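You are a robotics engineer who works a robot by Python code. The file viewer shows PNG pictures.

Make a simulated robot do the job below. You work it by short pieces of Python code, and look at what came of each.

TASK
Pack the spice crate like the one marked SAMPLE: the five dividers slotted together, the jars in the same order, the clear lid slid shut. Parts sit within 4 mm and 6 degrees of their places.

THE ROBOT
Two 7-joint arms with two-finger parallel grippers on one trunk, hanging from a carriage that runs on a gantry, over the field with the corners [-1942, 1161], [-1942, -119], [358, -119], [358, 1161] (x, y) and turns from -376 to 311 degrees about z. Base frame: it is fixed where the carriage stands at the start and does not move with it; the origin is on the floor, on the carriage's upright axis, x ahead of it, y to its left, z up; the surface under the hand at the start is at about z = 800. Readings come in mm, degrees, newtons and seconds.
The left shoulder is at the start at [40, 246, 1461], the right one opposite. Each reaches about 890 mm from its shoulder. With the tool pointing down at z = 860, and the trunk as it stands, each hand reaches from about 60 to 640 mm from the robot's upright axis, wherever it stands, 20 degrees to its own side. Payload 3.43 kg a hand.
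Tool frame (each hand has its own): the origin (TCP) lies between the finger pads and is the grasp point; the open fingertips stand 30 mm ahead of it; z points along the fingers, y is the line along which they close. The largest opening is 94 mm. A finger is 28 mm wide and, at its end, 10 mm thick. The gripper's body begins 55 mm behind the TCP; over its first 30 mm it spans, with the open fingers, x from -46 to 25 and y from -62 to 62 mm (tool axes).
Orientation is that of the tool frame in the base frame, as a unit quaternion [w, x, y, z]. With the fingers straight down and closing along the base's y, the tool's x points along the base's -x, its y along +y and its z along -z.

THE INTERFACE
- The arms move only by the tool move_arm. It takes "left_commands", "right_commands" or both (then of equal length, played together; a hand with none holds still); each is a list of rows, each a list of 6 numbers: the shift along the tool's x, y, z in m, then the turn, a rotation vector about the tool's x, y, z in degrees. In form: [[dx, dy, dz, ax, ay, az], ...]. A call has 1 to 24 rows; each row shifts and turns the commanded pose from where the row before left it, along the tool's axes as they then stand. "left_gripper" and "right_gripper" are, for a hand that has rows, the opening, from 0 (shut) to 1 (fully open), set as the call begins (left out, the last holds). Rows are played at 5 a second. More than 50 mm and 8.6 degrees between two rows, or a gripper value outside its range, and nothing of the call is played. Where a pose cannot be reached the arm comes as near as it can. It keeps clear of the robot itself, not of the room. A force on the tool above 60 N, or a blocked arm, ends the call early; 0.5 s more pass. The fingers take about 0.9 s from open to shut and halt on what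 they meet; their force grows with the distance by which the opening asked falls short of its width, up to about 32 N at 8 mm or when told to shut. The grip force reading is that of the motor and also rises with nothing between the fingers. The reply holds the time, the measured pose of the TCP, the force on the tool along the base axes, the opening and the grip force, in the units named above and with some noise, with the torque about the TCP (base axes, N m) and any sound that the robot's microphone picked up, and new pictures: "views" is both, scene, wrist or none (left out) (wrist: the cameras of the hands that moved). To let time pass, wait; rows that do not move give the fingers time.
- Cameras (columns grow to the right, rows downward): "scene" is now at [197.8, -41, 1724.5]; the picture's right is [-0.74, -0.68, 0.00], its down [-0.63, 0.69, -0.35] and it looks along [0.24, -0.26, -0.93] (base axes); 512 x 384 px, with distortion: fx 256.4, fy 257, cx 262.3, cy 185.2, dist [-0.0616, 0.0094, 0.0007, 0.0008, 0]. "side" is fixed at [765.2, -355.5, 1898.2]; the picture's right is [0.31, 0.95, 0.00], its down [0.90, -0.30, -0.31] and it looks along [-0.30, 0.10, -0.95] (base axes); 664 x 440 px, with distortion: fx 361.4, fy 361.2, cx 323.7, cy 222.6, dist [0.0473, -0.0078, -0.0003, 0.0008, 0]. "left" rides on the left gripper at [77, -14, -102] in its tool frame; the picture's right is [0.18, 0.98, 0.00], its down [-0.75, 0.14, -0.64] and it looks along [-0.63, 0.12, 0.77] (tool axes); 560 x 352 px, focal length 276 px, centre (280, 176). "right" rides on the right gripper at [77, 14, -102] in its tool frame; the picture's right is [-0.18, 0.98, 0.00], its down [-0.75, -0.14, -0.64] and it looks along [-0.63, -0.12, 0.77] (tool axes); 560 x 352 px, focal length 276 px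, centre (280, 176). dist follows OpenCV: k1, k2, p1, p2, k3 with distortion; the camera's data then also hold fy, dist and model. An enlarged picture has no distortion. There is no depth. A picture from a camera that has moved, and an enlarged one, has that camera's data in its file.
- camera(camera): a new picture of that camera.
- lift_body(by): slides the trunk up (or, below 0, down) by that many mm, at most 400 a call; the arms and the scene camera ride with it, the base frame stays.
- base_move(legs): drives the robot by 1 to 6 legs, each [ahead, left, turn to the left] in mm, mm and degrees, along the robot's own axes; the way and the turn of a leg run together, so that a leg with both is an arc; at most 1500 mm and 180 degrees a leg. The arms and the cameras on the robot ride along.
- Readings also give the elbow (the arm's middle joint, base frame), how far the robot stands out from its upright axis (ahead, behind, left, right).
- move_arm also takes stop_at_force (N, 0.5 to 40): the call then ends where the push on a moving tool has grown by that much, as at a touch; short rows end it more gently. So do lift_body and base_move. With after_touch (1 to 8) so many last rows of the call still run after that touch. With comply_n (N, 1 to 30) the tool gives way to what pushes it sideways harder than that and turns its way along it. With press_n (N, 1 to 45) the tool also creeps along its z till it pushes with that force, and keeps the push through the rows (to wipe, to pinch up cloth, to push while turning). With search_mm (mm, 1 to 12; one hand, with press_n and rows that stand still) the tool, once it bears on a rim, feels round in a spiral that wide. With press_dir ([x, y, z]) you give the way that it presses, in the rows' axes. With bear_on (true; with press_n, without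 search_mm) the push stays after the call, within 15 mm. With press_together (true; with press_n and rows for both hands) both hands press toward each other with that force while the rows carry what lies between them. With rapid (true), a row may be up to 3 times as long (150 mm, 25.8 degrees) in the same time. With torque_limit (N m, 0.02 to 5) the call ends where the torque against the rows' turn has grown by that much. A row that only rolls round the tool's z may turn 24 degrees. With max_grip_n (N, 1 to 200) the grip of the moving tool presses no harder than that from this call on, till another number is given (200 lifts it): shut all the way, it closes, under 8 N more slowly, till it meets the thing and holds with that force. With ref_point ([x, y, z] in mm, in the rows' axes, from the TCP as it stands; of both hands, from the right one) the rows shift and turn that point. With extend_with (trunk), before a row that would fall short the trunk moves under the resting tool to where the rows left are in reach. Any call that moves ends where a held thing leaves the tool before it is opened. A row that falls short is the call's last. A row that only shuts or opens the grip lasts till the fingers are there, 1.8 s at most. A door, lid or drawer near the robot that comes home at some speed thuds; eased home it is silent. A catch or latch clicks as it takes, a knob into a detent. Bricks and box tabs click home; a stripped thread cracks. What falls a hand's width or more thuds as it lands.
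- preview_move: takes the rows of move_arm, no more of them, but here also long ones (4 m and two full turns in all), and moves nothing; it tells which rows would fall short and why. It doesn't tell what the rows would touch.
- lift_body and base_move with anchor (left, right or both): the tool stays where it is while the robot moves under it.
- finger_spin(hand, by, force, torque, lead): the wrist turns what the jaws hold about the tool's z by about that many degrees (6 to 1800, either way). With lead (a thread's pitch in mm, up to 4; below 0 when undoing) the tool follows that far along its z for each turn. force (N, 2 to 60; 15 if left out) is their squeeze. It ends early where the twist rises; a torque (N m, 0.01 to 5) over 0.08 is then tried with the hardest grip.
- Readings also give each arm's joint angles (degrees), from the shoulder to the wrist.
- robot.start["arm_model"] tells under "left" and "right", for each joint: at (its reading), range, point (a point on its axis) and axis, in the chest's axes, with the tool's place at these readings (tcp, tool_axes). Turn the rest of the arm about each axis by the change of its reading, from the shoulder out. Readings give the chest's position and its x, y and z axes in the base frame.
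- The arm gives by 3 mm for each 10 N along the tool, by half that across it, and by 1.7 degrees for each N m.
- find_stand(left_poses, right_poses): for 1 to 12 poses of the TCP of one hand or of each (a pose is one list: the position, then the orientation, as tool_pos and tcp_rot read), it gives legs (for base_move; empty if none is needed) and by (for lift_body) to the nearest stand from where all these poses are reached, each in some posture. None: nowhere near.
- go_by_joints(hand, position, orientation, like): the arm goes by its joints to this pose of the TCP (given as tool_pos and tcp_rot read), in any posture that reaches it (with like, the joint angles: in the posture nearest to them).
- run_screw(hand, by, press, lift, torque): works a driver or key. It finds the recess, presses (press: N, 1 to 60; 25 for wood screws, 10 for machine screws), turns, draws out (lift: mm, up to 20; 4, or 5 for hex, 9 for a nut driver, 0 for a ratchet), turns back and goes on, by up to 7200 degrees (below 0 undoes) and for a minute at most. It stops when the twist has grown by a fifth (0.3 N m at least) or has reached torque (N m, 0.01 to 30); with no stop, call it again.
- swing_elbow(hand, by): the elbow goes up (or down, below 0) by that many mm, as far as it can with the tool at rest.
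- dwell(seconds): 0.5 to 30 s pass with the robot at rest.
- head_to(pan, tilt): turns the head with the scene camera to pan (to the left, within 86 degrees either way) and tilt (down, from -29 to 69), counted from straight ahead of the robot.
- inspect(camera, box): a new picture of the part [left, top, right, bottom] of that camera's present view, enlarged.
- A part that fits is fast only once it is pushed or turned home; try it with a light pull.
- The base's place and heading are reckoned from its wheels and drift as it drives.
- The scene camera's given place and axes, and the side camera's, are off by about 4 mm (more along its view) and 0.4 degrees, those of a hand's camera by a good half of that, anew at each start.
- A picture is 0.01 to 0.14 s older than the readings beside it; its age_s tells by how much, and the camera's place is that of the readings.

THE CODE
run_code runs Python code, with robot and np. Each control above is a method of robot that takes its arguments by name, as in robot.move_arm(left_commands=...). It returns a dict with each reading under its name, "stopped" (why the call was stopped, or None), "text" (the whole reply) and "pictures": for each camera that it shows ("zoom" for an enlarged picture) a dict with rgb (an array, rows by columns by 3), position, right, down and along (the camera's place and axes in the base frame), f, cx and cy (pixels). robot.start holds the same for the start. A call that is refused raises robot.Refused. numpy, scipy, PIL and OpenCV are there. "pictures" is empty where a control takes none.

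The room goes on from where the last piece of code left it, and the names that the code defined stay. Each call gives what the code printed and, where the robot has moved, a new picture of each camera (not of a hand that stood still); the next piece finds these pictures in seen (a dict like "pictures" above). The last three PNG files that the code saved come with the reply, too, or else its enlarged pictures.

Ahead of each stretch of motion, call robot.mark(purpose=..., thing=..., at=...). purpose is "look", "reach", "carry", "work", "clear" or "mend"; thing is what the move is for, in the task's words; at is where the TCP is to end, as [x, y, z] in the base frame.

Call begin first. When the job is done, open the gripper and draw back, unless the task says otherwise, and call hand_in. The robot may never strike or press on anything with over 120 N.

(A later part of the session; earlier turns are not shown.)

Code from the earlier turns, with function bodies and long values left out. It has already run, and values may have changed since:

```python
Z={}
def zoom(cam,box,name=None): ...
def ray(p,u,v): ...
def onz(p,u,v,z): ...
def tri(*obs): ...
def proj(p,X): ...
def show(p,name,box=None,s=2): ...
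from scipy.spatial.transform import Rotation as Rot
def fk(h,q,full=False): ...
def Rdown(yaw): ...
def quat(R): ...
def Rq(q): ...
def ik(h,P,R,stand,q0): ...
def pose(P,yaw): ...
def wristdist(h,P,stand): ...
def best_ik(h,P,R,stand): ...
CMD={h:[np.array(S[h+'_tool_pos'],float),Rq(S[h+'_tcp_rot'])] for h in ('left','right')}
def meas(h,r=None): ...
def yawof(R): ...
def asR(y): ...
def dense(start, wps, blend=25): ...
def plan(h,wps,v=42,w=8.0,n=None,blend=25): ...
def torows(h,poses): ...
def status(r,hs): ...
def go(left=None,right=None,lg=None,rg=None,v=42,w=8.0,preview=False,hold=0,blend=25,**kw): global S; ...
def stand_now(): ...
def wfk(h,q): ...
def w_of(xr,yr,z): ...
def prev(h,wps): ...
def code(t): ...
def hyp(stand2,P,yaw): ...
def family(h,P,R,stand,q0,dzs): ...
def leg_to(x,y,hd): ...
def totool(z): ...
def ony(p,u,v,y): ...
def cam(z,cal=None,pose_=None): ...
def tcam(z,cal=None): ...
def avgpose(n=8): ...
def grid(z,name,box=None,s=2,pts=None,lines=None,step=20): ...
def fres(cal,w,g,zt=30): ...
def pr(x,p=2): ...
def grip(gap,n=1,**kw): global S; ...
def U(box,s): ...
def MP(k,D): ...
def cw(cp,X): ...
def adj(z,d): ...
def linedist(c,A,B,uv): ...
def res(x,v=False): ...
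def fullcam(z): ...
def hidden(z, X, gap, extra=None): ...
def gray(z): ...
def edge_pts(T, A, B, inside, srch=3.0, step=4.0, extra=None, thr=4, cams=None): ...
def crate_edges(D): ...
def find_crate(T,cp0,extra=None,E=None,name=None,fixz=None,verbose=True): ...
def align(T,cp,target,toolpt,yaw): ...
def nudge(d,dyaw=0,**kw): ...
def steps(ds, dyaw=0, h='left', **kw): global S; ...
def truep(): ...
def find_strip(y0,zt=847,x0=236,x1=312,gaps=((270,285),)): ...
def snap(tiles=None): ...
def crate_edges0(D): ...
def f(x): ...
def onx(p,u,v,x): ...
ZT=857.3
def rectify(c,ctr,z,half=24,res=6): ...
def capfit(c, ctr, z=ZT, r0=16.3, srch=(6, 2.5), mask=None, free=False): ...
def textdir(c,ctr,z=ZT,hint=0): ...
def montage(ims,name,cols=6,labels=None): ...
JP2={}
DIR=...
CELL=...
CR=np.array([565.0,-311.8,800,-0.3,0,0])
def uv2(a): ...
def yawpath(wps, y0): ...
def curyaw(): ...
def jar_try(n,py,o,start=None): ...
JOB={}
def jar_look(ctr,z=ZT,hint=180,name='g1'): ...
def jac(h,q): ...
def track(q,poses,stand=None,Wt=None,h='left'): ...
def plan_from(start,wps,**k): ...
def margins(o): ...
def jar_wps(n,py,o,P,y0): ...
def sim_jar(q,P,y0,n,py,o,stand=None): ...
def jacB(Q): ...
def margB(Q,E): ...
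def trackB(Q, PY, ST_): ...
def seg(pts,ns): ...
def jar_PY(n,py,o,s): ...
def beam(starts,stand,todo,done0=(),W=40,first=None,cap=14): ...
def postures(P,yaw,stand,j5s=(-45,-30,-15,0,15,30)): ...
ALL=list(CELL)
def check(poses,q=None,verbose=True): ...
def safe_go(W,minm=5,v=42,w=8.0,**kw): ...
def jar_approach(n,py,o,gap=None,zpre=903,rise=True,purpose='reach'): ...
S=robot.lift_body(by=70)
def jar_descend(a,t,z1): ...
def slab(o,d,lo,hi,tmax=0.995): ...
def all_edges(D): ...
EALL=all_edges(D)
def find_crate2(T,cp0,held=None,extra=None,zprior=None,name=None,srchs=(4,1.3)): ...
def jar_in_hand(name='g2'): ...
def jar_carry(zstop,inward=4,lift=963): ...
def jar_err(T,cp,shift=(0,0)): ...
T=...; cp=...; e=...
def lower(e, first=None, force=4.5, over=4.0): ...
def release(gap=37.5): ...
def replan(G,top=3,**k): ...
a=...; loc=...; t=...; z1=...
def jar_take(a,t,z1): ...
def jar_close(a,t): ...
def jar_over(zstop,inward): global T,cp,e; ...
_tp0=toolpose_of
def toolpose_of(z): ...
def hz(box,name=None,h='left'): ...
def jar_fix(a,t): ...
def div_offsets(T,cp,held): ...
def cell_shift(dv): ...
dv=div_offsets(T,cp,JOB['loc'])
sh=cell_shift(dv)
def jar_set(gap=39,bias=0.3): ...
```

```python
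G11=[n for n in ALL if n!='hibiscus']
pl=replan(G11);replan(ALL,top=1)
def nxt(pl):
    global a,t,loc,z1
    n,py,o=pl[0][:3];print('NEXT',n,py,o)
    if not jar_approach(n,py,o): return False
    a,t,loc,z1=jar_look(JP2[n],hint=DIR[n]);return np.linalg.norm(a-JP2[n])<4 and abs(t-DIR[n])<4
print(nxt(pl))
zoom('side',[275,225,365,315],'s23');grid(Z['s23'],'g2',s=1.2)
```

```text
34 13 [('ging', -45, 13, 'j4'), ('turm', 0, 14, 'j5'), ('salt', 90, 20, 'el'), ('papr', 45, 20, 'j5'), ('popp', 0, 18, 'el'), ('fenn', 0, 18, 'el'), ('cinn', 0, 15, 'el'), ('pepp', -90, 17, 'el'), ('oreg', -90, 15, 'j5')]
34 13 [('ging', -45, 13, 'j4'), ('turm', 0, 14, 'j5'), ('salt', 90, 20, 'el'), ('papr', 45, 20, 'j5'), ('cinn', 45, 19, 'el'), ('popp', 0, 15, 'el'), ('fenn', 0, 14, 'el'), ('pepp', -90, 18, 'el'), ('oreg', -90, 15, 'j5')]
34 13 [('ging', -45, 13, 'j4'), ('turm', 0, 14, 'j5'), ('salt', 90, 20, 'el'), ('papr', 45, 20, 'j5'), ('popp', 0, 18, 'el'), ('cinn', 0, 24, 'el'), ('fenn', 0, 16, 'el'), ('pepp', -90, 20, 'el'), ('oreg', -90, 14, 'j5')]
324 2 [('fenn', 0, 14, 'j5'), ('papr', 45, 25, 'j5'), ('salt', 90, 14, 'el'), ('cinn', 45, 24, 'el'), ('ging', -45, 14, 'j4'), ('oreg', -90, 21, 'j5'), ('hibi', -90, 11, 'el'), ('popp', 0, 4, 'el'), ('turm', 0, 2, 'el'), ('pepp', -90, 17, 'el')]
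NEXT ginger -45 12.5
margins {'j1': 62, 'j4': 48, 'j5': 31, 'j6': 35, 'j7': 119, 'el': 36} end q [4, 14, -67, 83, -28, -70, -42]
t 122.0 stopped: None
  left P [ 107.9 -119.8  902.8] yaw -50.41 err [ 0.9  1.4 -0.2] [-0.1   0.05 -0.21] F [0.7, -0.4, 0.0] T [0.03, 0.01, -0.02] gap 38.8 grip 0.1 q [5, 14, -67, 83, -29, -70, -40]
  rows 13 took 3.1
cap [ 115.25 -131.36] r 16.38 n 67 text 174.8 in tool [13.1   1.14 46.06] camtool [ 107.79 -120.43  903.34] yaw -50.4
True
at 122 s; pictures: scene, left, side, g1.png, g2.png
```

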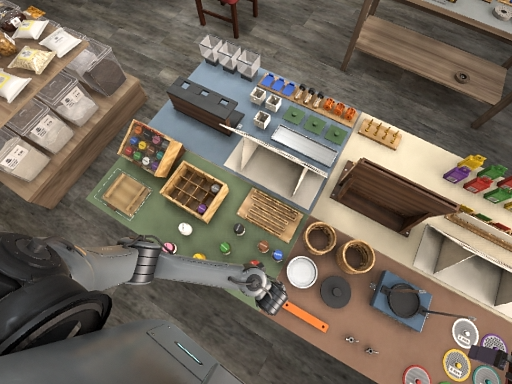

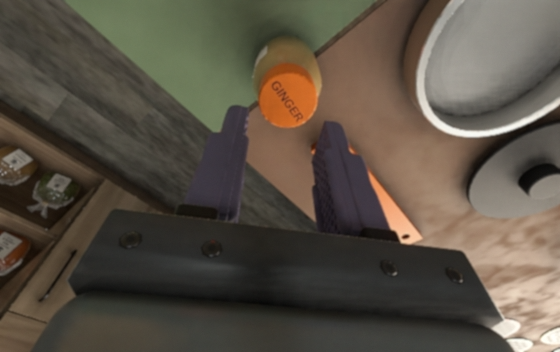

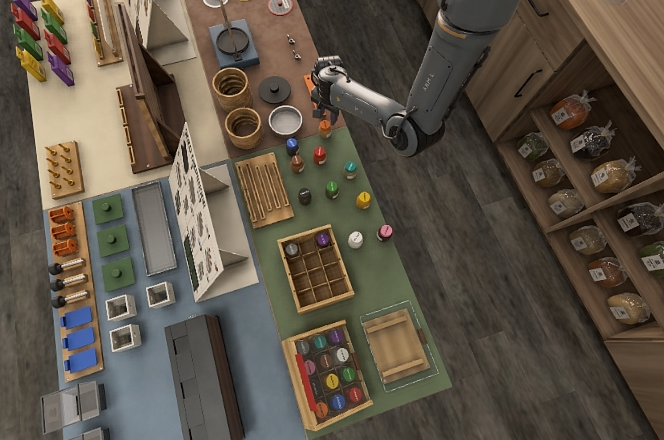

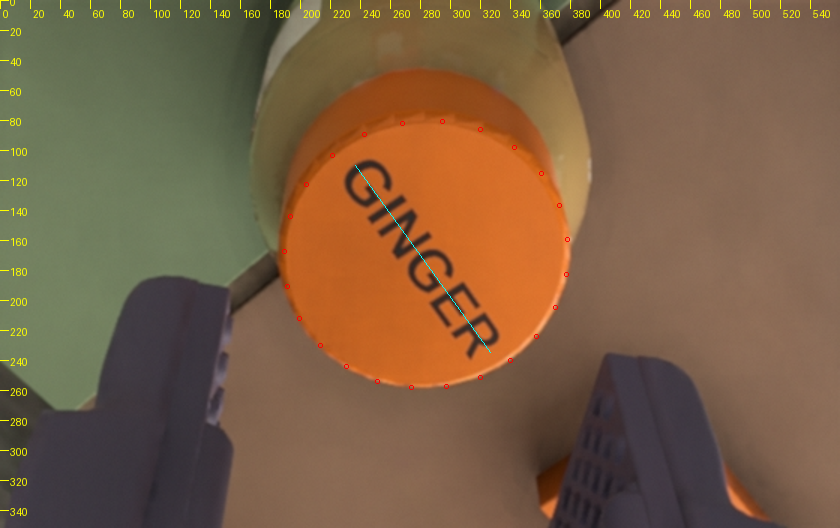

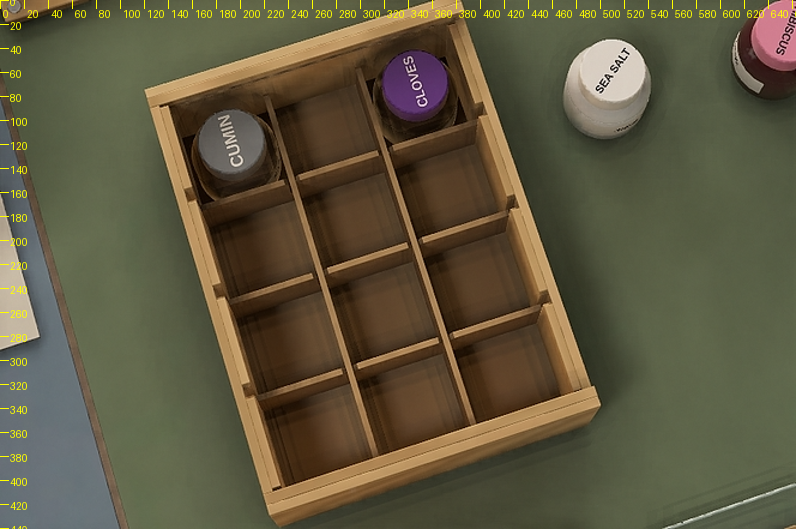

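```python
def take():
    if jar_take(a,t,z1): return True
    if S['left_finger_gap']>40: return jar_fix(a,t)
    return False
if take(): print(jar_over(961,1))
```

```text
descend [ -0.58  -1.3  -25.54] dyaw 0.5
t 123.2 stopped: None
  left P [ 107.9 -120.5  875.4] yaw -49.90 err [ 1.5  2.  -2.1] [-0.15 -0.06 -0.19] F [0.3, 0.5, 0.0] T [0.04, -0.02, -0.03] gap 45.9 grip 0.0 q [7, 12, -71, 76, -26, -65, -41]
cap [ 114.44 -131.06] r 16.70 n 62 text 175.0 in tool [12.21  1.03 18.9 ] camtool [ 107.33 -121.02  876.17] yaw -49.8
t 124.4 stopped: None
  left P [ 108.1 -120.6  875.7] yaw -49.90 err [ 1.7  1.9 -1.8] [-0.15 -0.06 -0.19] F [0.1, -0.5, 0.5] T [0.0, 0.0, 0.01] gap 32.9 grip 14.7 q [7, 13, -71, 76, -26, -65, -41]
cap [ 115.1  -130.39] r 16.74 n 49 text 183.8 in tool [11.87  0.22 19.19] camtool [ 107.59 -121.13  876.46] yaw -49.8
margins {'j1': 54, 'j4': 37, 'j5': 14, 'j6': 28, 'j7': 94, 'el': 35} end q [8, 42, -4, 57, -64, -42, -78]
t 128.5 stopped: None
  left P [ 630.6 -352.3  959.6] yaw -45.18 err [ 0.1  0.3 -1.4] [-0.19 -0.17 -0.07] F [1.6, -0.8, -0.8] T [0.0, 0.03, 0.01] gap 32.9 grip 14.6 q [8, 42, -5, 57, -63, -42, -78]
  rows 18 took 4.1
cap [ 638.79 -359.43] r 16.44 n 44 text 184.0 in tool [11.5   0.02 19.19] camtool [ 630.62 -351.21  959.66] yaw -45.1
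crate [ 564.89 -311.62  799.5    -0.31] sd [0.07 0.05 0.24 0.04] xm:5/-0.2 xpi:30/-0.0 front:13/-0.8 bi0:9/-0.1 bi1:9/-0.1 bi2:8/-0.0 bi3:3/0.1 fi3:9/-0.6 L1-:24/0.7 S0-2:8/-0.1 S1-1:3/0.1 L1+:25/0.4 S0+2:9/0.3 S1+1:3/0.3
jar bottom to go [  0.48  -2.03 -78.94] camtool [ 630.62 -351.21  959.66] tilt [-0.17 -0.21]
True
at 128 s; pictures: scene, left, side, g2.png, g1.png
```

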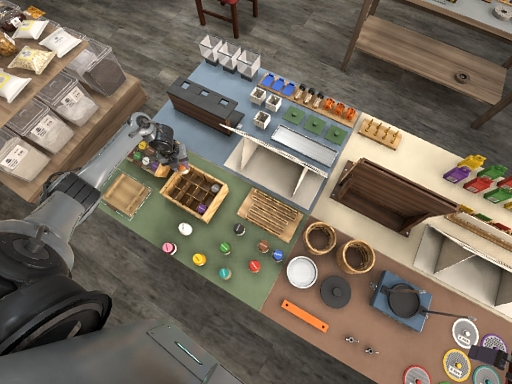

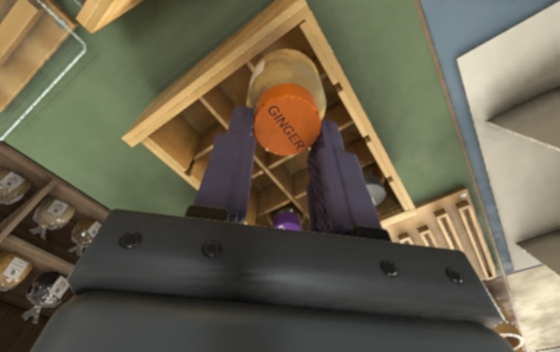

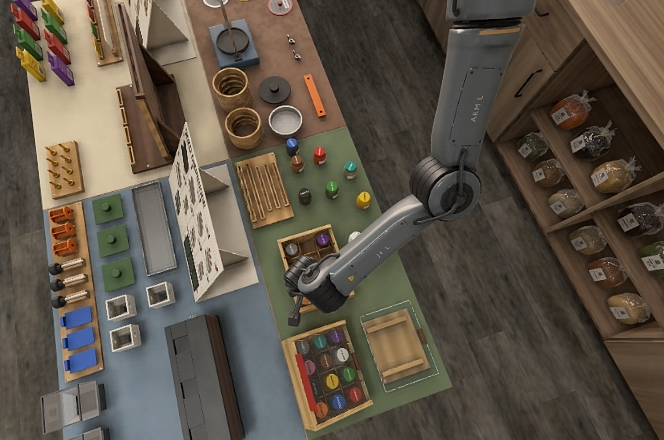

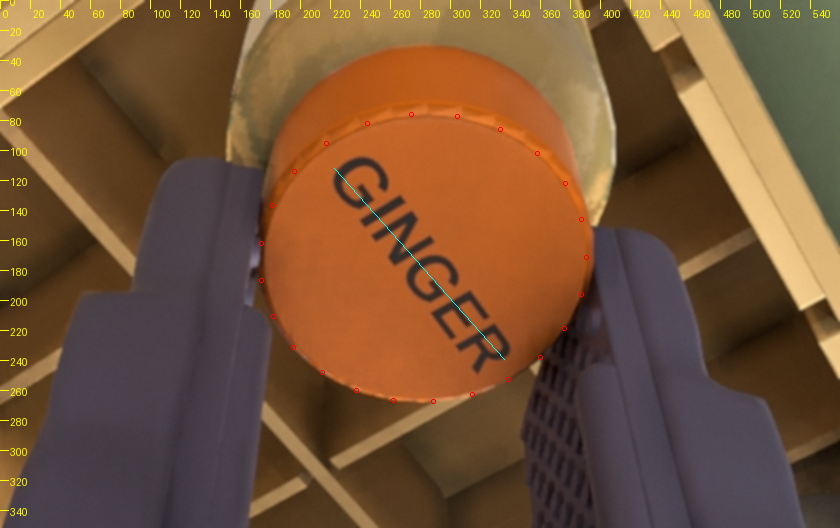

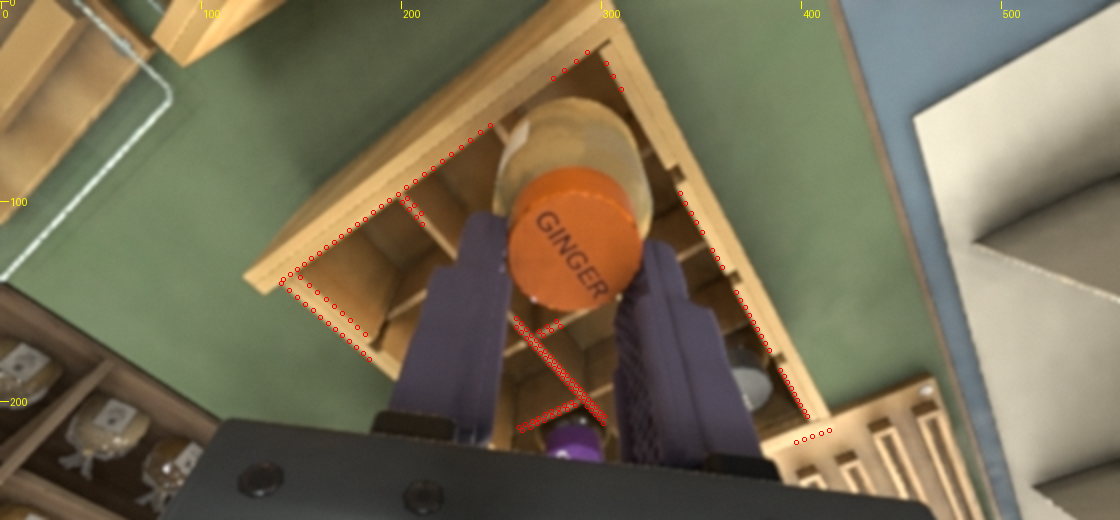

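```python
JOB['loc']=np.array([11.6,0.05,19.19])
def lower(e,first=None,force=4.5,over=4.0):
    h=-e[2];ds=[];z=h;lat=np.array(e[:2]) if first is None else np.array(first)
    while z>-over and len(ds)<24:
        slow=(70<z<79) or (38<z<47)
        st_=1.8 if z<4.5 else (3.5 if slow else min(10,max(3,z-4),max(3,z-78) if z>79 else 10,max(3,z-46) if z>47 else 10))
        ds.append([*(lat if not ds else (0,0)),-st_]);z-=st_
    if check([(CMD['left'][0]+p,CMD['left'][1]) for p in np.cumsum(ds,0)[2::3]])<3: print('NOT MOVED');return False
    P0=CMD['left'][0].copy();steps(ds,stop_at_force=force);went=P0[2]-CMD['left'][0][2]
    zt=truep()[2];print('went %.1f of %.1f; TCP z %.1f, expected %.1f'%(went,h,zt,JOB['zg']+6));return abs(zt-JOB['zg']-6)<2.6
ok=jar_set(gap=38,bias=0.5);z=hz([170,20,390,190])
```

```text
{'L1': (-0.6, 49), 'S0': (0.3, 22), 'S1': (0.1, 11)} [-0.5  0.5]
jar bottom to go [  0.06  -1.83 -78.94] camtool [ 630.62 -351.21  959.66] tilt [-0.17 -0.21]
margins {'j1': 75, 'j4': 11, 'j5': 22, 'j6': 67, 'j7': 75, 'el': 125} end q [19, 35, -13, 31, -47, -34, -97]
['time_s: 133.1', "left joints allow a turn about the tool's z of: [170.0, -360.0]", "stopped in row 16 (left hand): the force on the tool changed by as much as was asked; the commanded pose now lies on the row's line, as far along as the tool got"]
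t 133.1 stopped: stopped in row 16 (left hand): the force on the tool changed by as much as was asked; the commanded pose now lies on the row's line, as far along as the tool got
  left P [ 630.8 -352.1  882.2] yaw -45.18 err [0. 0. 0.] [-0.19 -0.17 -0.07] F [0.7, -0.1, 0.6] T [0.0, 0.0, 0.01] gap 32.9 grip 14.8 q [18, 36, -14, 33, -47, -34, -95]
went 78.8 of 78.9; TCP z 882.7, expected 882.1
t 134.1 stopped: None
  left P [ 630.7 -352.2  882.2] yaw -45.18 err [-0.1 -0.1  0. ] [ 0.11 -0.04 -0.07] F [0.4, 0.1, -0.2] T [0.01, 0.01, -0.01] gap 38.3 grip 0.1 q [18, 36, -14, 32, -47, -34, -95]
at 134 s; pictures: scene, left, side, 876_zoom.png
```

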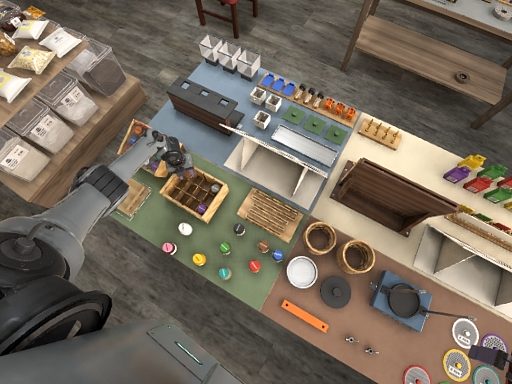

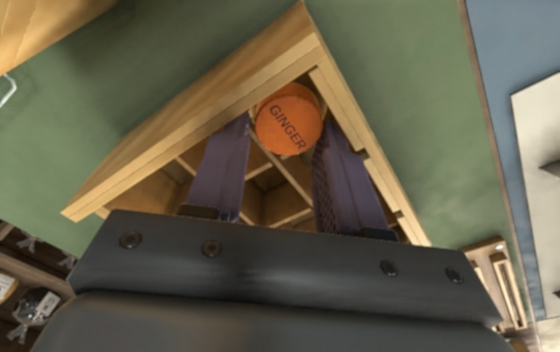

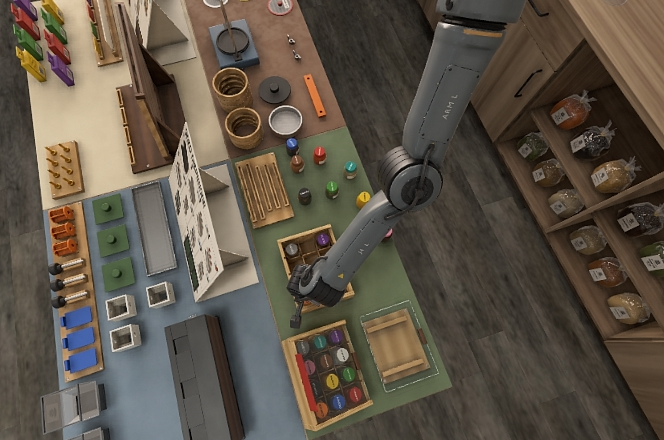

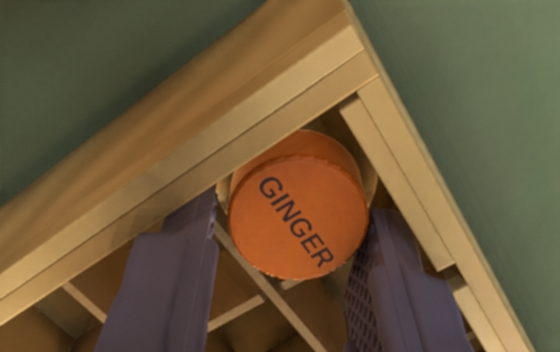

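```python
pl=replan(G11);replan(ALL,top=1)
print(nxt(pl))
zoom('side',[275,225,365,315],'s23');grid(Z['s23'],'g2',s=1.2)
```

```text
32 15 [('turm', 0, 15, 'j5'), ('salt', 90, 21, 'j5'), ('papr', 45, 17, 'j5'), ('popp', 0, 19, 'j5'), ('fenn', 0, 20, 'el'), ('cinn', 0, 16, 'el'), ('pepp', -90, 18, 'el'), ('oreg', -90, 15, 'j5')]
32 14 [('turm', 0, 15, 'j5'), ('salt', 90, 21, 'j5'), ('cinn', 90, 15, 'el'), ('papr', 45, 22, 'j5'), ('popp', 0, 17, 'el'), ('fenn', 0, 17, 'el'), ('pepp', -90, 20, 'j5'), ('oreg', -90, 14, 'j5')]
32 14 [('turm', 0, 15, 'j5'), ('salt', 90, 21, 'j5'), ('papr', 45, 17, 'j5'), ('cinn', 45, 22, 'el'), ('popp', 0, 16, 'el'), ('fenn', 0, 16, 'el'), ('pepp', -90, 19, 'el'), ('oreg', -90, 14, 'j5')]
179 3 [('salt', 90, 20, 'j5'), ('turm', 90, 21, 'j1'), ('papr', 45, 15, 'j5'), ('popp', 0, 17, 'j5'), ('fenn', 0, 24, 'el'), ('oreg', -90, 20, 'j5'), ('hibi', -90, 3, 'el'), ('cinn', 0, 17, 'el'), ('pepp', -90, 18, 'el')]
NEXT turmeric 0 0
margins {'j1': 28, 'j4': 22, 'j5': 26, 'j6': 51, 'j7': 84, 'el': 91} end q [-36, 30, -15, 101, -24, -55, -51]
t 136.8 stopped: None
  left P [400.6 -97.3 902.1] yaw -16.68 err [-0.6 -1.3 -0.9] [ 0.19 -0.26  0.02] F [-0.4, -0.2, -0.3] T [0.01, -0.02, 0.02] gap 38.3 grip 0.1 q [-36, 30, -15, 101, -25, -55, -50]
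  rows 11 took 2.7
cap [399.62 -95.93] r 16.42 n 69 text 163.0 in tool [-1.83 -1.47 45.11] camtool [400.72 -98.04 902.41] yaw -16.6
True
at 137 s; pictures: scene, left, side, g1.png, g2.png
```

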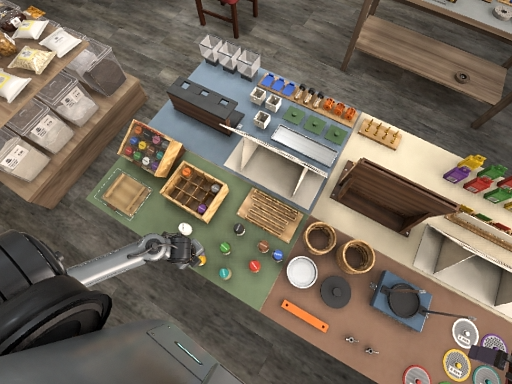

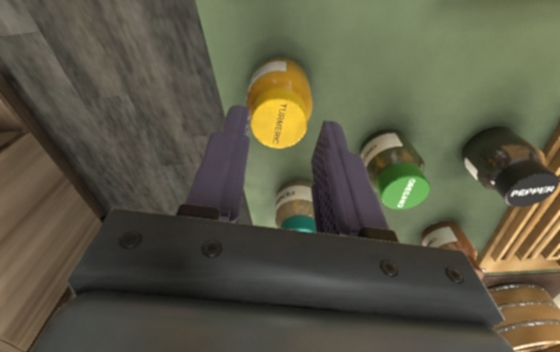

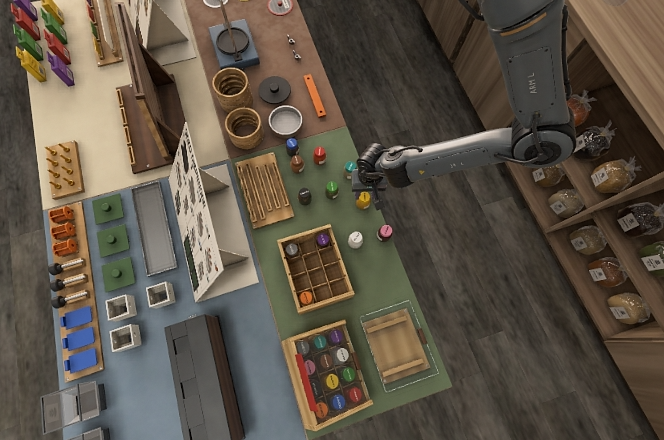

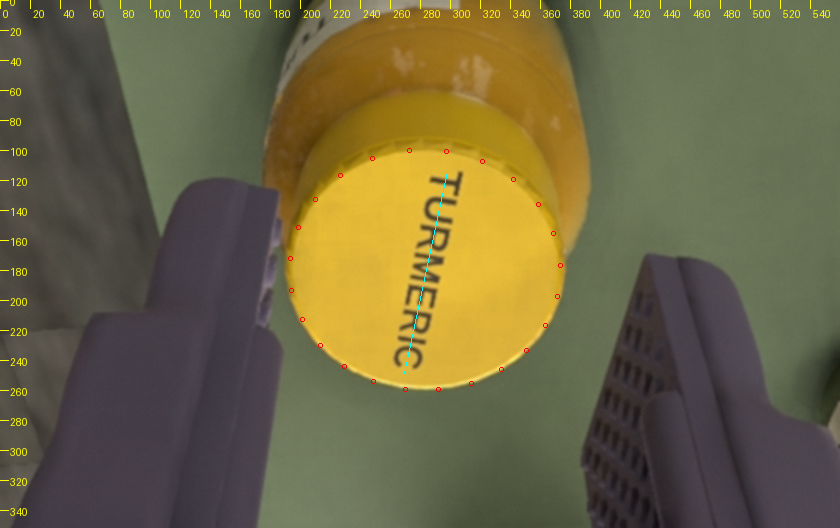

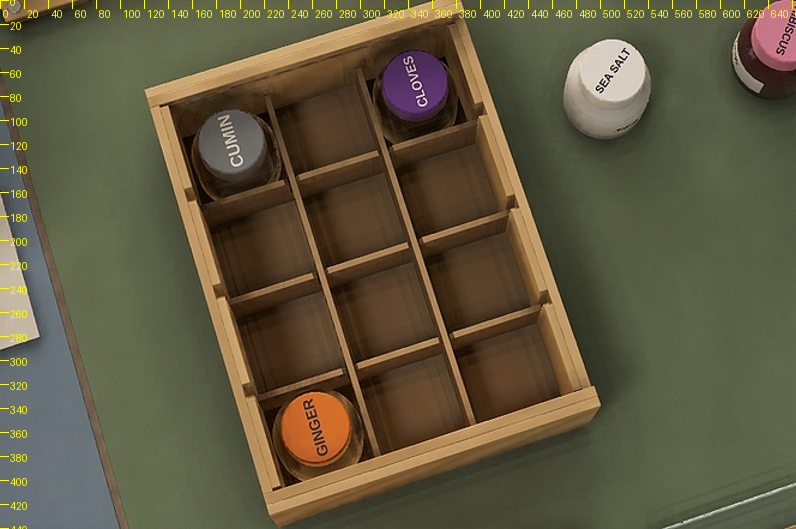

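```python
def jar_over(zstop,inward):
    global cp,T,e
    if not jar_carry(zstop,inward): return False
    loc=jar_in_hand();ok=np.linalg.norm(loc-JOB['loc'])<1.2
    if ok: JOB['loc']=(JOB['loc']+loc)/2*[1,0,1]
    T=snap();cp=find_crate2(T,CR,held=JOB['loc'],name='g1');e=jar_err(T,cp)
    return ok and np.abs(cp[:2]-CR[:2]).max()<3 and abs(cp[2]-800)<2
if take() and jar_over(931,0): print(jar_set(gap=38))
```

```text
descend [ -1.23   2.01 -24.61] dyaw -0.1
t 137.8 stopped: None
  left P [400.4 -95.9 877.2] yaw -16.68 err [ 0.5 -1.9 -1.2] [ 0.19 -0.26  0.1 ] F [-1.0, -0.3, -0.7] T [0.02, -0.02, 0.0] gap 45.9 grip 0.0 q [-34, 29, -18, 96, -21, -52, -54]
cap [400.44 -96.5 ] r 16.22 n 73 text 162.8 in tool [ 0.64  0.98 20.15] camtool [400.02 -95.45 877.45] yaw -16.7
t 139.1 stopped: None
  left P [400.6 -95.7 877.2] yaw -16.68 err [ 0.7 -1.7 -1.2] [-0.08  0.24  0.1 ] F [0.5, -0.6, 0.0] T [0.03, -0.02, -0.02] gap 33.0 grip 14.5 q [-34, 29, -17, 96, -21, -52, -54]
cap [400.45 -95.33] r 16.26 n 50 text 109.5 in tool [ 0.29  0.03 20.37] camtool [400.21 -95.23 877.67] yaw -16.7
margins {'j1': 25, 'j4': 31, 'j5': 13, 'j6': 47, 'j7': 120, 'el': 82} end q [-3, 30, 10, 66, -58, -54, -42]
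t 142.0 stopped: None
  left P [ 590.3 -311.2  928.3] yaw 0.00 err [ 0.6  0.7 -2.7] [-0.11 -0.34 -0.23] F [0.1, -0.3, -1.3] T [0.0, -0.03, -0.01] gap 33.0 grip 14.5 q [-3, 31, 9, 66, -58, -53, -42]
  rows 12 took 2.9
cap [ 590.88 -312.11] r 16.23 n 53 text 123.0 in tool [ 0.32  0.05 20.37] camtool [ 590.46 -312.07  929.41] yaw 0.1
crate [ 565.07 -311.56  800.27   -0.38] sd [0.09 0.03 0.06 0.03] back:28/-0.0 front:37/-0.0 fi0:7/-0.0 fi1:9/-0.0 bi2:9/-0.0 fi2:9/-0.0 bi3:9/-0.1 fi3:4/0.0 L0-:22/0.3 L1-:7/1.4 S0-1:6/0.0 S1-2:4/-0.0 S2-0:9/-0.2 S2-2:9/-0.0 L0+:21/0.1 L1+:15/1.2 S0+1:6/0.3 S1+2:5/0.1 S2+1:9/-0.1 S2+2:8/0.0
jar bottom to go [ -1.07   0.32 -46.51] camtool [ 590.46 -312.07  929.41] tilt [ 0.02 -0.27]
{'L0': (-0.3, 43), 'L1': (-1.3, 22), 'S0': (0.2, 15), 'S1': (0.1, 10), 'S2': (-0.0, 44)} [ 0.1 -0.8]
jar bottom to go [ -1.02  -0.48 -46.51] camtool [ 590.46 -312.07  929.41] tilt [ 0.02 -0.27]
margins {'j1': 64, 'j4': 35, 'j5': 28, 'j6': 56, 'j7': 122, 'el': 96} end q [1, 30, 4, 55, -48, -47, -50]
['time_s: 145.3', "left joints allow a turn about the tool's z of: [210.0, -360.0]", "stopped in row 11 (left hand): the force on the tool changed by as much as was asked; the commanded pose now lies on the row's line, as far along as the tool got"]
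t 145.3 stopped: stopped in row 11 (left hand): the force on the tool changed by as much as was asked; the commanded pose now lies on the row's line, as far along as the tool got
  left P [ 589.1 -311.8  883.4] yaw 0.00 err [0. 0. 0.] [-0.11 -0.23 -0.23] F [0.0, 0.1, 0.4] T [-0.02, 0.03, 0.0] gap 33.0 grip 14.9 q [1, 30, 3, 55, -48, -47, -50]
went 47.6 of 46.5; TCP z 883.7, expected 883.4
t 146.0 stopped: None
  left P [ 589.1 -311.8  883.4] yaw 0.00 err [0. 0. 0.] [-0.11 -0.23 -0.23] F [0.2, 0.1, 0.2] T [0.02, -0.01, -0.03] gap 38.2 grip 0.0 q [1, 30, 3, 55, -48, -47, -50]
True
at 146 s; pictures: scene, left, side, g2.png, g1.png
```

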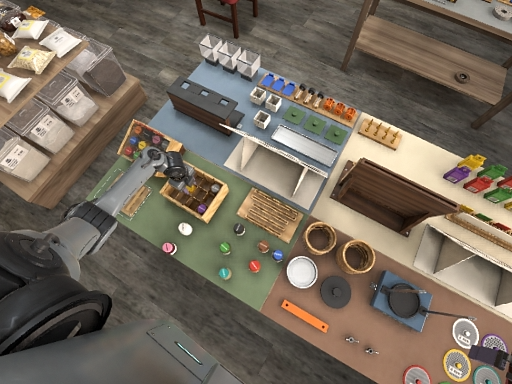

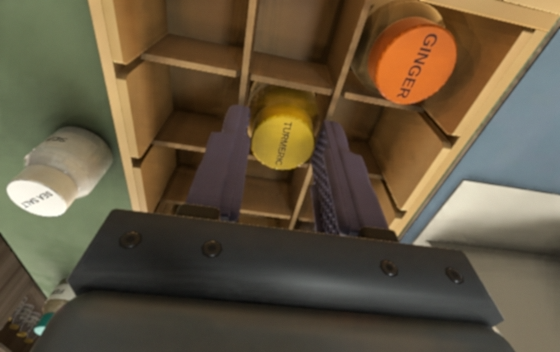

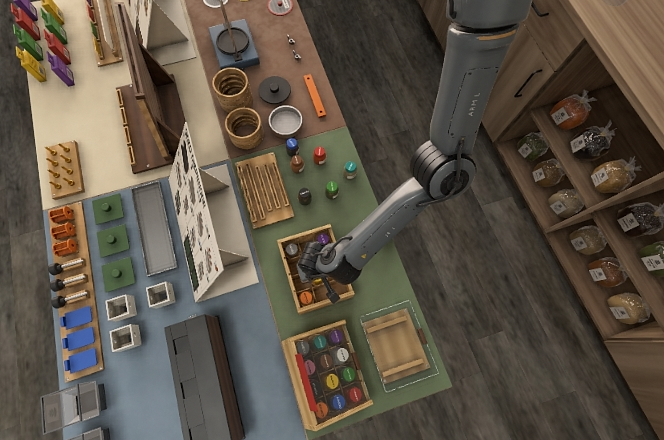

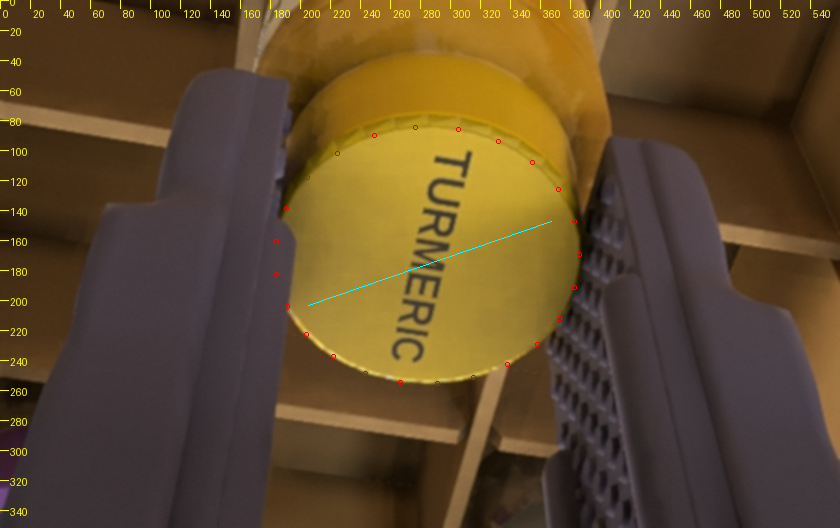

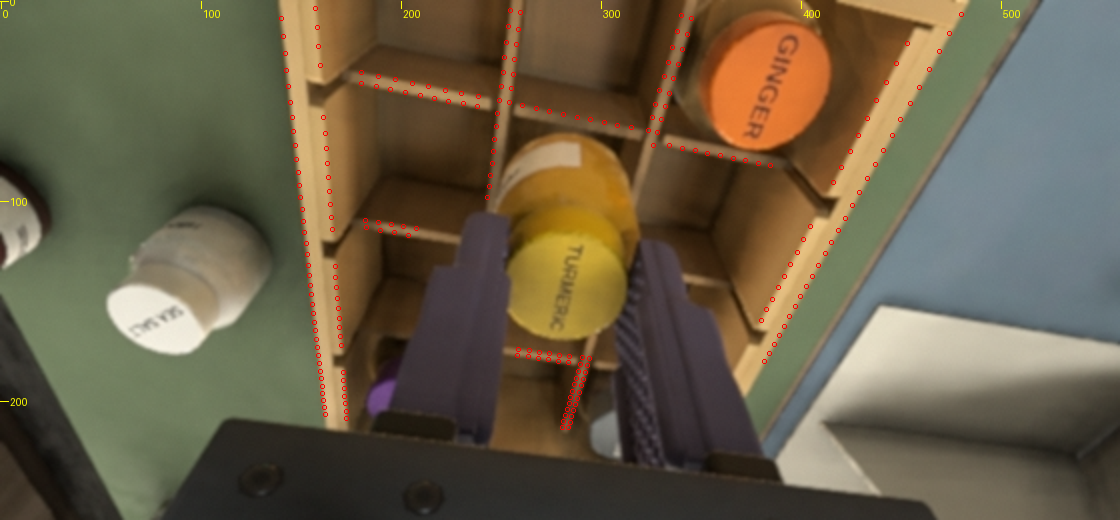

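```python
pl=replan(G11);replan(ALL,top=2)
print(nxt(pl))
zoom('side',[275,225,365,315],'s23');grid(Z['s23'],'g2',s=1.2)
```

```text
29 14 [('salt', 90, 20, 'j5'), ('cinn', 45, 22, 'j5'), ('papr', 45, 24, 'el'), ('popp', 0, 17, 'el'), ('fenn', 0, 15, 'el'), ('pepp', -90, 19, 'el'), ('oreg', -90, 14, 'j5')]
29 14 [('salt', 90, 20, 'j5'), ('papr', 45, 16, 'j5'), ('cinn', 45, 23, 'el'), ('popp', 0, 18, 'el'), ('fenn', 0, 16, 'el'), ('pepp', -90, 19, 'j5'), ('oreg', -90, 14, 'j5')]
29 14 [('salt', 90, 20, 'j5'), ('cinn', 90, 16, 'el'), ('papr', 45, 20, 'j5'), ('popp', 0, 18, 'el'), ('fenn', 0, 17, 'el'), ('pepp', -90, 19, 'j5'), ('oreg', -90, 14, 'j5')]
80 10 [('salt', 90, 20, 'j5'), ('papr', 45, 16, 'j5'), ('fenn', 0, 22, 'j5'), ('oreg', -90, 24, 'j5'), ('hibi', -90, 17, 'j5'), ('popp', 0, 10, 'el'), ('cinn', 0, 15, 'el'), ('pepp', -90, 17, 'el')]
126 8 [('salt', 90, 20, 'j5'), ('papr', 45, 16, 'j5'), ('fenn', 0, 22, 'j5'), ('oreg', -90, 24, 'j5'), ('hibi', -90, 17, 'j5'), ('popp', 0, 10, 'el'), ('pepp', -90, 19, 'j5'), ('cinn', 0, 8, 'el')]
NEXT salt 90 0
margins {'j1': 36, 'j4': 40, 'j5': 26, 'j6': 49, 'j7': 126, 'el': 62} end q [-29, 17, 17, 90, -44, -57, -17]
t 148.1 stopped: None
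  left P [ 516.4 -165.3  903.2] yaw 36.22 err [ 0.5 -0.9  0.2] [-0.   -0.36 -0.08] F [0.3, -0.5, -0.9] T [0.01, 0.02, 0.01] gap 38.2 grip 0.1 q [-29, 17, 16, 90, -44, -57, -16]
  rows 8 took 2.1
cap [ 515.26 -164.45] r 16.40 n 67 text 126.2 in tool [ 0.32 -1.36 46.19] camtool [ 515.49 -165.86  903.49] yaw 36.4
True
at 148 s; pictures: scene, left, side, g1.png, g2.png
```

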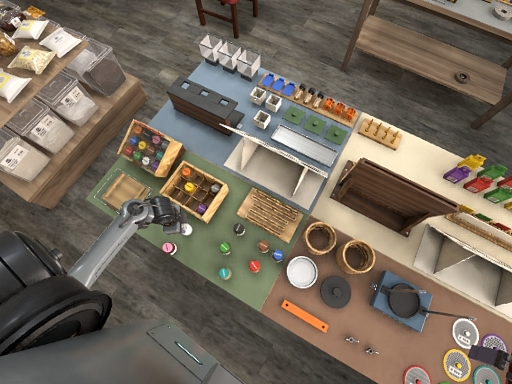

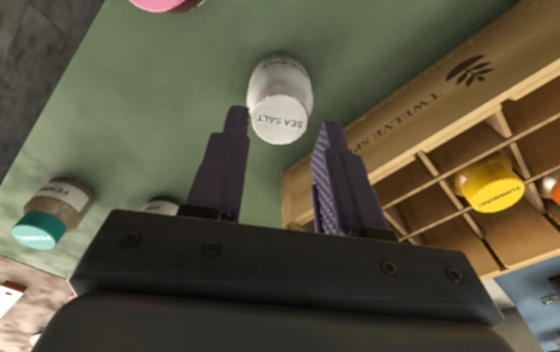

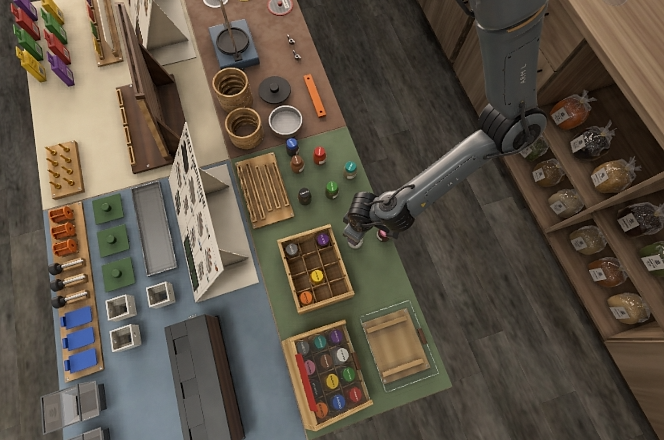

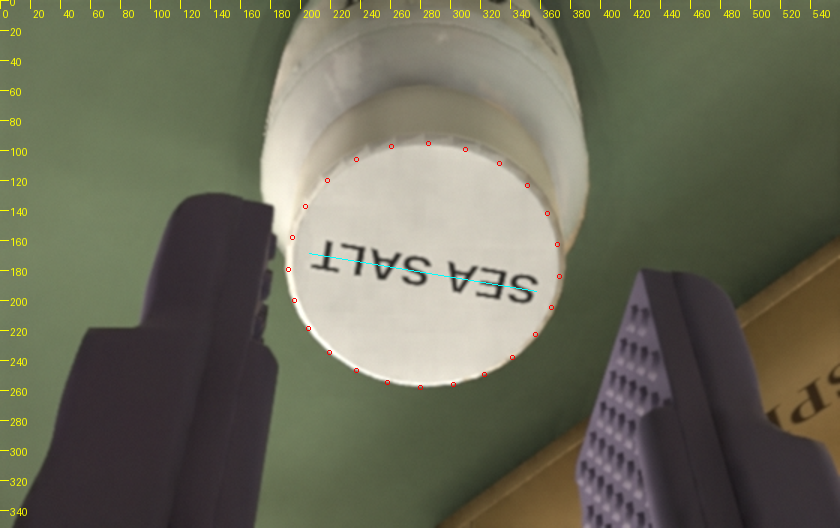

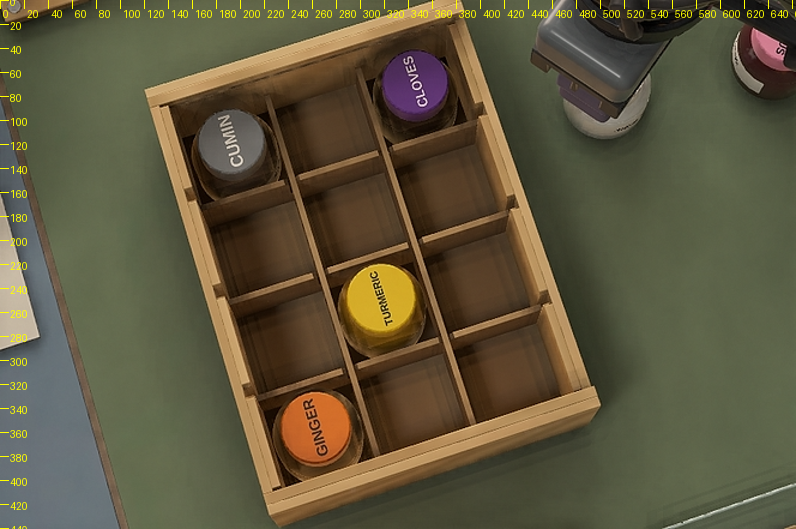

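```python
def lower(e,first=None,force=4.5,over=4.0):
    h=-e[2];ds=[];z=h;lat=np.array(e[:2]) if first is None else np.array(first);X,Y=CELL[JOB['n']]
    zones=[41]+([60] if Y>0 else [])+([73] if Y<0 or abs(X)>70 else [])
    while z>-over and len(ds)<24:
        st_=min([10,max(3,z-4)]+[max(3.5,z-q-4) for q in zones if z>q-3]) if z>=4.5 else 1.8
        ds.append([*(lat if not ds else (0,0)),-st_]);z-=st_
    if check([(CMD['left'][0]+p,CMD['left'][1]) for p in np.cumsum(ds,0)[2::3]])<3: print('NOT MOVED');return False
    P0=CMD['left'][0].copy();steps(ds,stop_at_force=force);went=P0[2]-CMD['left'][0][2]
    zt=truep()[2];print('went %.1f of %.1f; TCP z %.1f, expected %.1f'%(went,h,zt,JOB['zg']+6));return abs(zt-JOB['zg']-6)<2.6
if take() and jar_over(950,0.7): print(jar_set(gap=38))
```

```text
descend [ -0.41   1.34 -25.69] dyaw 0.1
t 149.1 stopped: None
  left P [ 514.6 -165.1  877.9] yaw 36.22 err [-0.9 -2.   0.6] [-0.   -0.36 -0.22] F [-0.4, 0.1, -0.9] T [-0.01, -0.01, 0.0] gap 46.1 grip 0.1 q [-27, 18, 12, 84, -38, -54, -19]
cap [ 514.21 -164.05] r 16.40 n 71 text 126.0 in tool [-0.22 -1.02 20.55] camtool [ 514.86 -164.76  877.86] yaw 36.3
t 150.3 stopped: None
  left P [ 514.6 -165.1  878. ] yaw 36.22 err [-0.9 -2.   0.7] [-0.   -0.36 -0.22] F [0.2, 0.2, -0.5] T [0.03, 0.05, -0.05] gap 33.0 grip 14.2 q [-27, 18, 12, 84, -38, -54, -19]
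cap [ 514.86 -164.93] r 16.40 n 50 text 126.2 in tool [-0.21  0.08 20.66] camtool [ 514.85 -164.75  877.96] yaw 36.3
margins {'j1': 36, 'j4': 44, 'j5': 17, 'j6': 29, 'j7': 150, 'el': 29} end q [-11, 6, 34, 87, -51, -75, 22]
t 153.1 stopped: None
  left P [ 541.9 -263.8  949.6] yaw 89.84 err [ 1.7 -1.6 -0.4] [-0.16 -0.16 -0.16] F [0.2, -0.5, -0.1] T [-0.01, 0.01, 0.03] gap 33.0 grip 14.7 q [-11, 6, 34, 87, -49, -75, 21]
  rows 11 took 2.8
cap [ 542.16 -263.9 ] r 16.49 n 47 text 167.2 in tool [-0.21  0.07 20.66] camtool [ 542.02 -263.66  949.97] yaw 89.9
crate [ 565.75 -312.06  799.85   -0.51] sd [0.04 0.05 0.06 0.03] xm:37/-0.0 xp:32/-0.0 fi0:9/0.0 fi1:9/-0.1 fi2:9/-0.1 fi3:9/-0.0 L0-:4/-0.1 L1-:12/0.9 S0-2:7/0.3 S1-0:6/0.2 S2-2:8/0.2 L0+:4/-0.2 L1+:12/0.7 S1+0:6/0.5 S2+2:8/0.4
jar bottom to go [ -1.08   2.12 -66.94] camtool [ 542.02 -263.66  949.97] tilt [-0.06 -0.19]
{'L0': (0.2, 8), 'L1': (-0.9, 32), 'S0': (0.3, 9), 'S1': (0.3, 13), 'S2': (0.2, 18)} [ 0.3 -0.8]
jar bottom to go [ -0.79   1.37 -66.94] camtool [ 542.02 -263.66  949.97] tilt [-0.06 -0.19]
margins {'j1': 54, 'j4': 52, 'j5': 37, 'j6': 35, 'j7': 151, 'el': 39} end q [-11, 13, 22, 72, -35, -62, 18]
['time_s: 157.3', "left joints allow a turn about the tool's z of: [300.0, -170.0]", "stopped in row 15 (left hand): the force on the tool changed by as much as was asked; the commanded pose now lies on the row's line, as far along as the tool got"]
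t 157.3 stopped: stopped in row 15 (left hand): the force on the tool changed by as much as was asked; the commanded pose now lies on the row's line, as far along as the tool got
  left P [ 538.5 -263.9  883.3] yaw 89.84 err [0. 0. 0.] [-0.16 -0.16 -0.16] F [-0.5, -0.1, 0.6] T [0.02, 0.05, 0.04] gap 33.0 grip 14.6 q [-11, 13, 22, 73, -36, -63, 17]
went 66.7 of 66.9; TCP z 883.9, expected 884.0
t 158.2 stopped: None
  left P [ 538.4 -263.8  883.2] yaw 89.84 err [-0.1  0.1 -0.1] [-0.16 -0.16 -0.16] F [0.6, 0.1, 0.3] T [-0.02, 0.0, 0.02] gap 38.0 grip 0.1 q [-11, 13, 22, 73, -36, -63, 17]
True
at 158 s; pictures: scene, left, side, g2.png, g1.png
```

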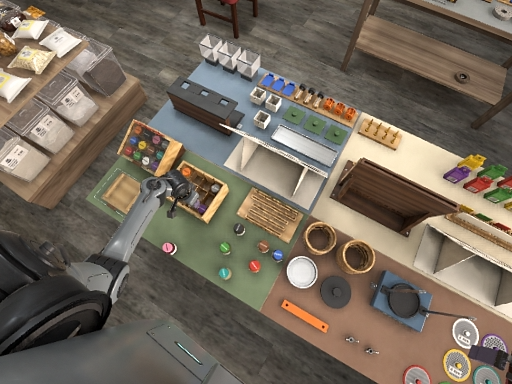

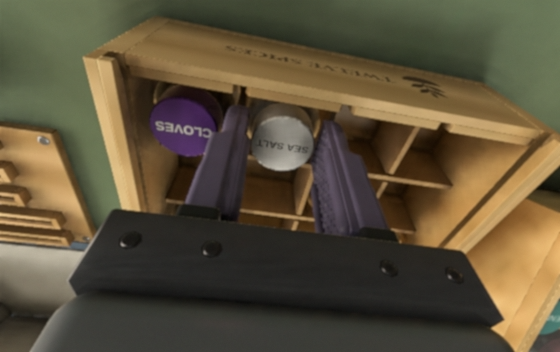

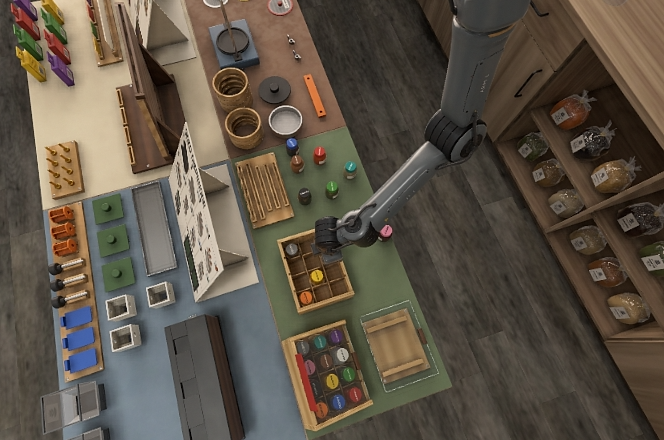

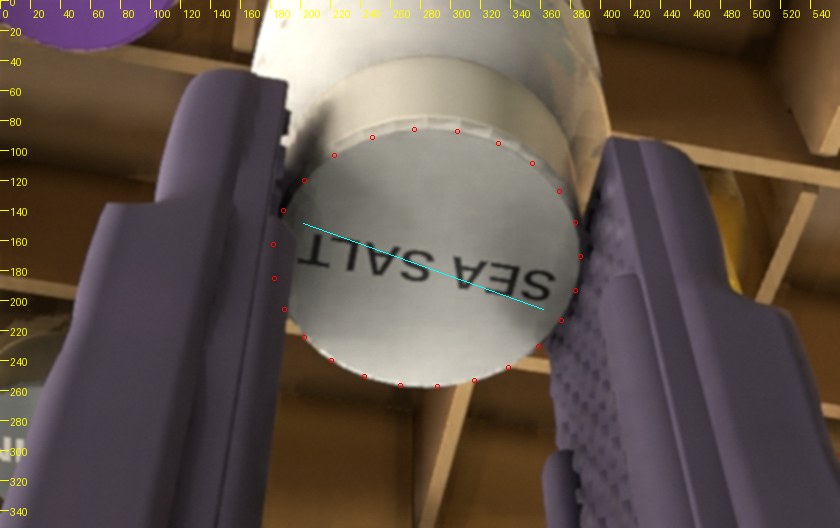

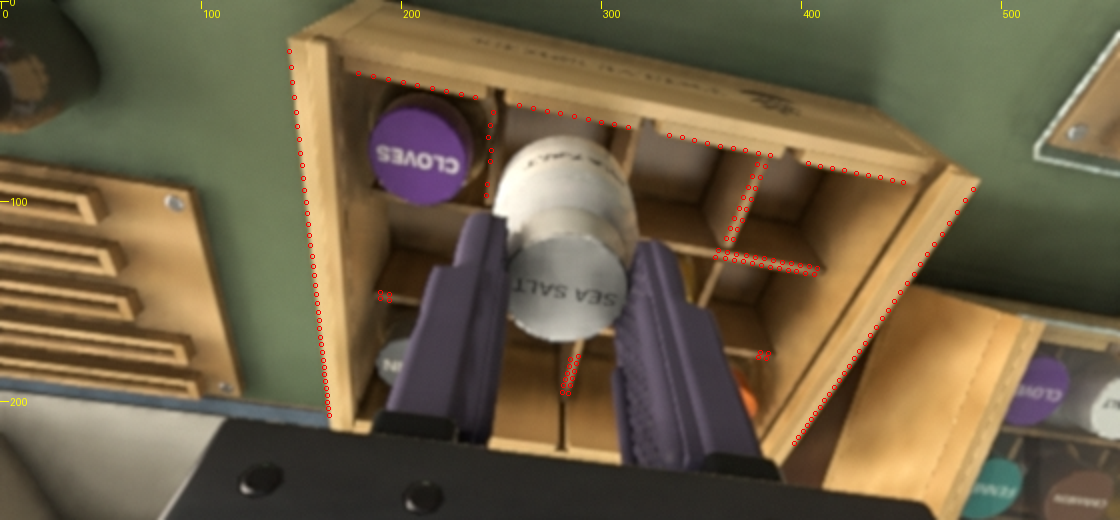

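```python
pl=replan(ALL)
print(nxt(pl))
zoom('side',[275,225,365,315],'s23');grid(Z['s23'],'g2',s=1.2)
```

```text
72 10 [('papr', 45, 16, 'j5'), ('oreg', -90, 25, 'j5'), ('hibi', -90, 18, 'j5'), ('popp', 0, 13, 'el'), ('cinn', 0, 17, 'el'), ('fenn', 0, 10, 'el'), ('pepp', -90, 15, 'el')]
77 11 [('papr', 45, 16, 'j5'), ('oreg', -90, 25, 'j5'), ('hibi', -90, 18, 'j5'), ('popp', 0, 13, 'el'), ('fenn', 0, 11, 'el'), ('cinn', 0, 11, 'el'), ('pepp', -90, 13, 'el')]
99 8 [('papr', 45, 16, 'j5'), ('hibi', -90, 17, 'j5'), ('popp', 0, 9, 'el'), ('cinn', 0, 15, 'el'), ('fenn', 0, 8, 'el'), ('pepp', -90, 14, 'el'), ('oreg', -90, 16, 'j7')]
NEXT paprika 45 12.5
margins {'j1': 46, 'j4': 48, 'j5': 40, 'j6': 35, 'j7': 153, 'el': 41} end q [-6, 17, -44, 88, -25, -70, 5]
t 161.0 stopped: None
  left P [ 194.8 -184.   900.8] yaw 21.32 err [ 2.   0.3 -2.2] [ 0.04 -0.23  0.02] F [-0.3, -0.5, 1.1] T [-0.01, 0.02, 0.03] gap 38.0 grip 0.0 q [-6, 17, -44, 87, -24, -70, 5]
  rows 12 took 2.8
cap [ 204.12 -180.99] r 16.33 n 67 text 156.2 in tool [ 9.9   0.3  43.95] camtool [ 194.54 -184.34  901.19] yaw 21.2
True
at 161 s; pictures: scene, left, side, g1.png, g2.png
```

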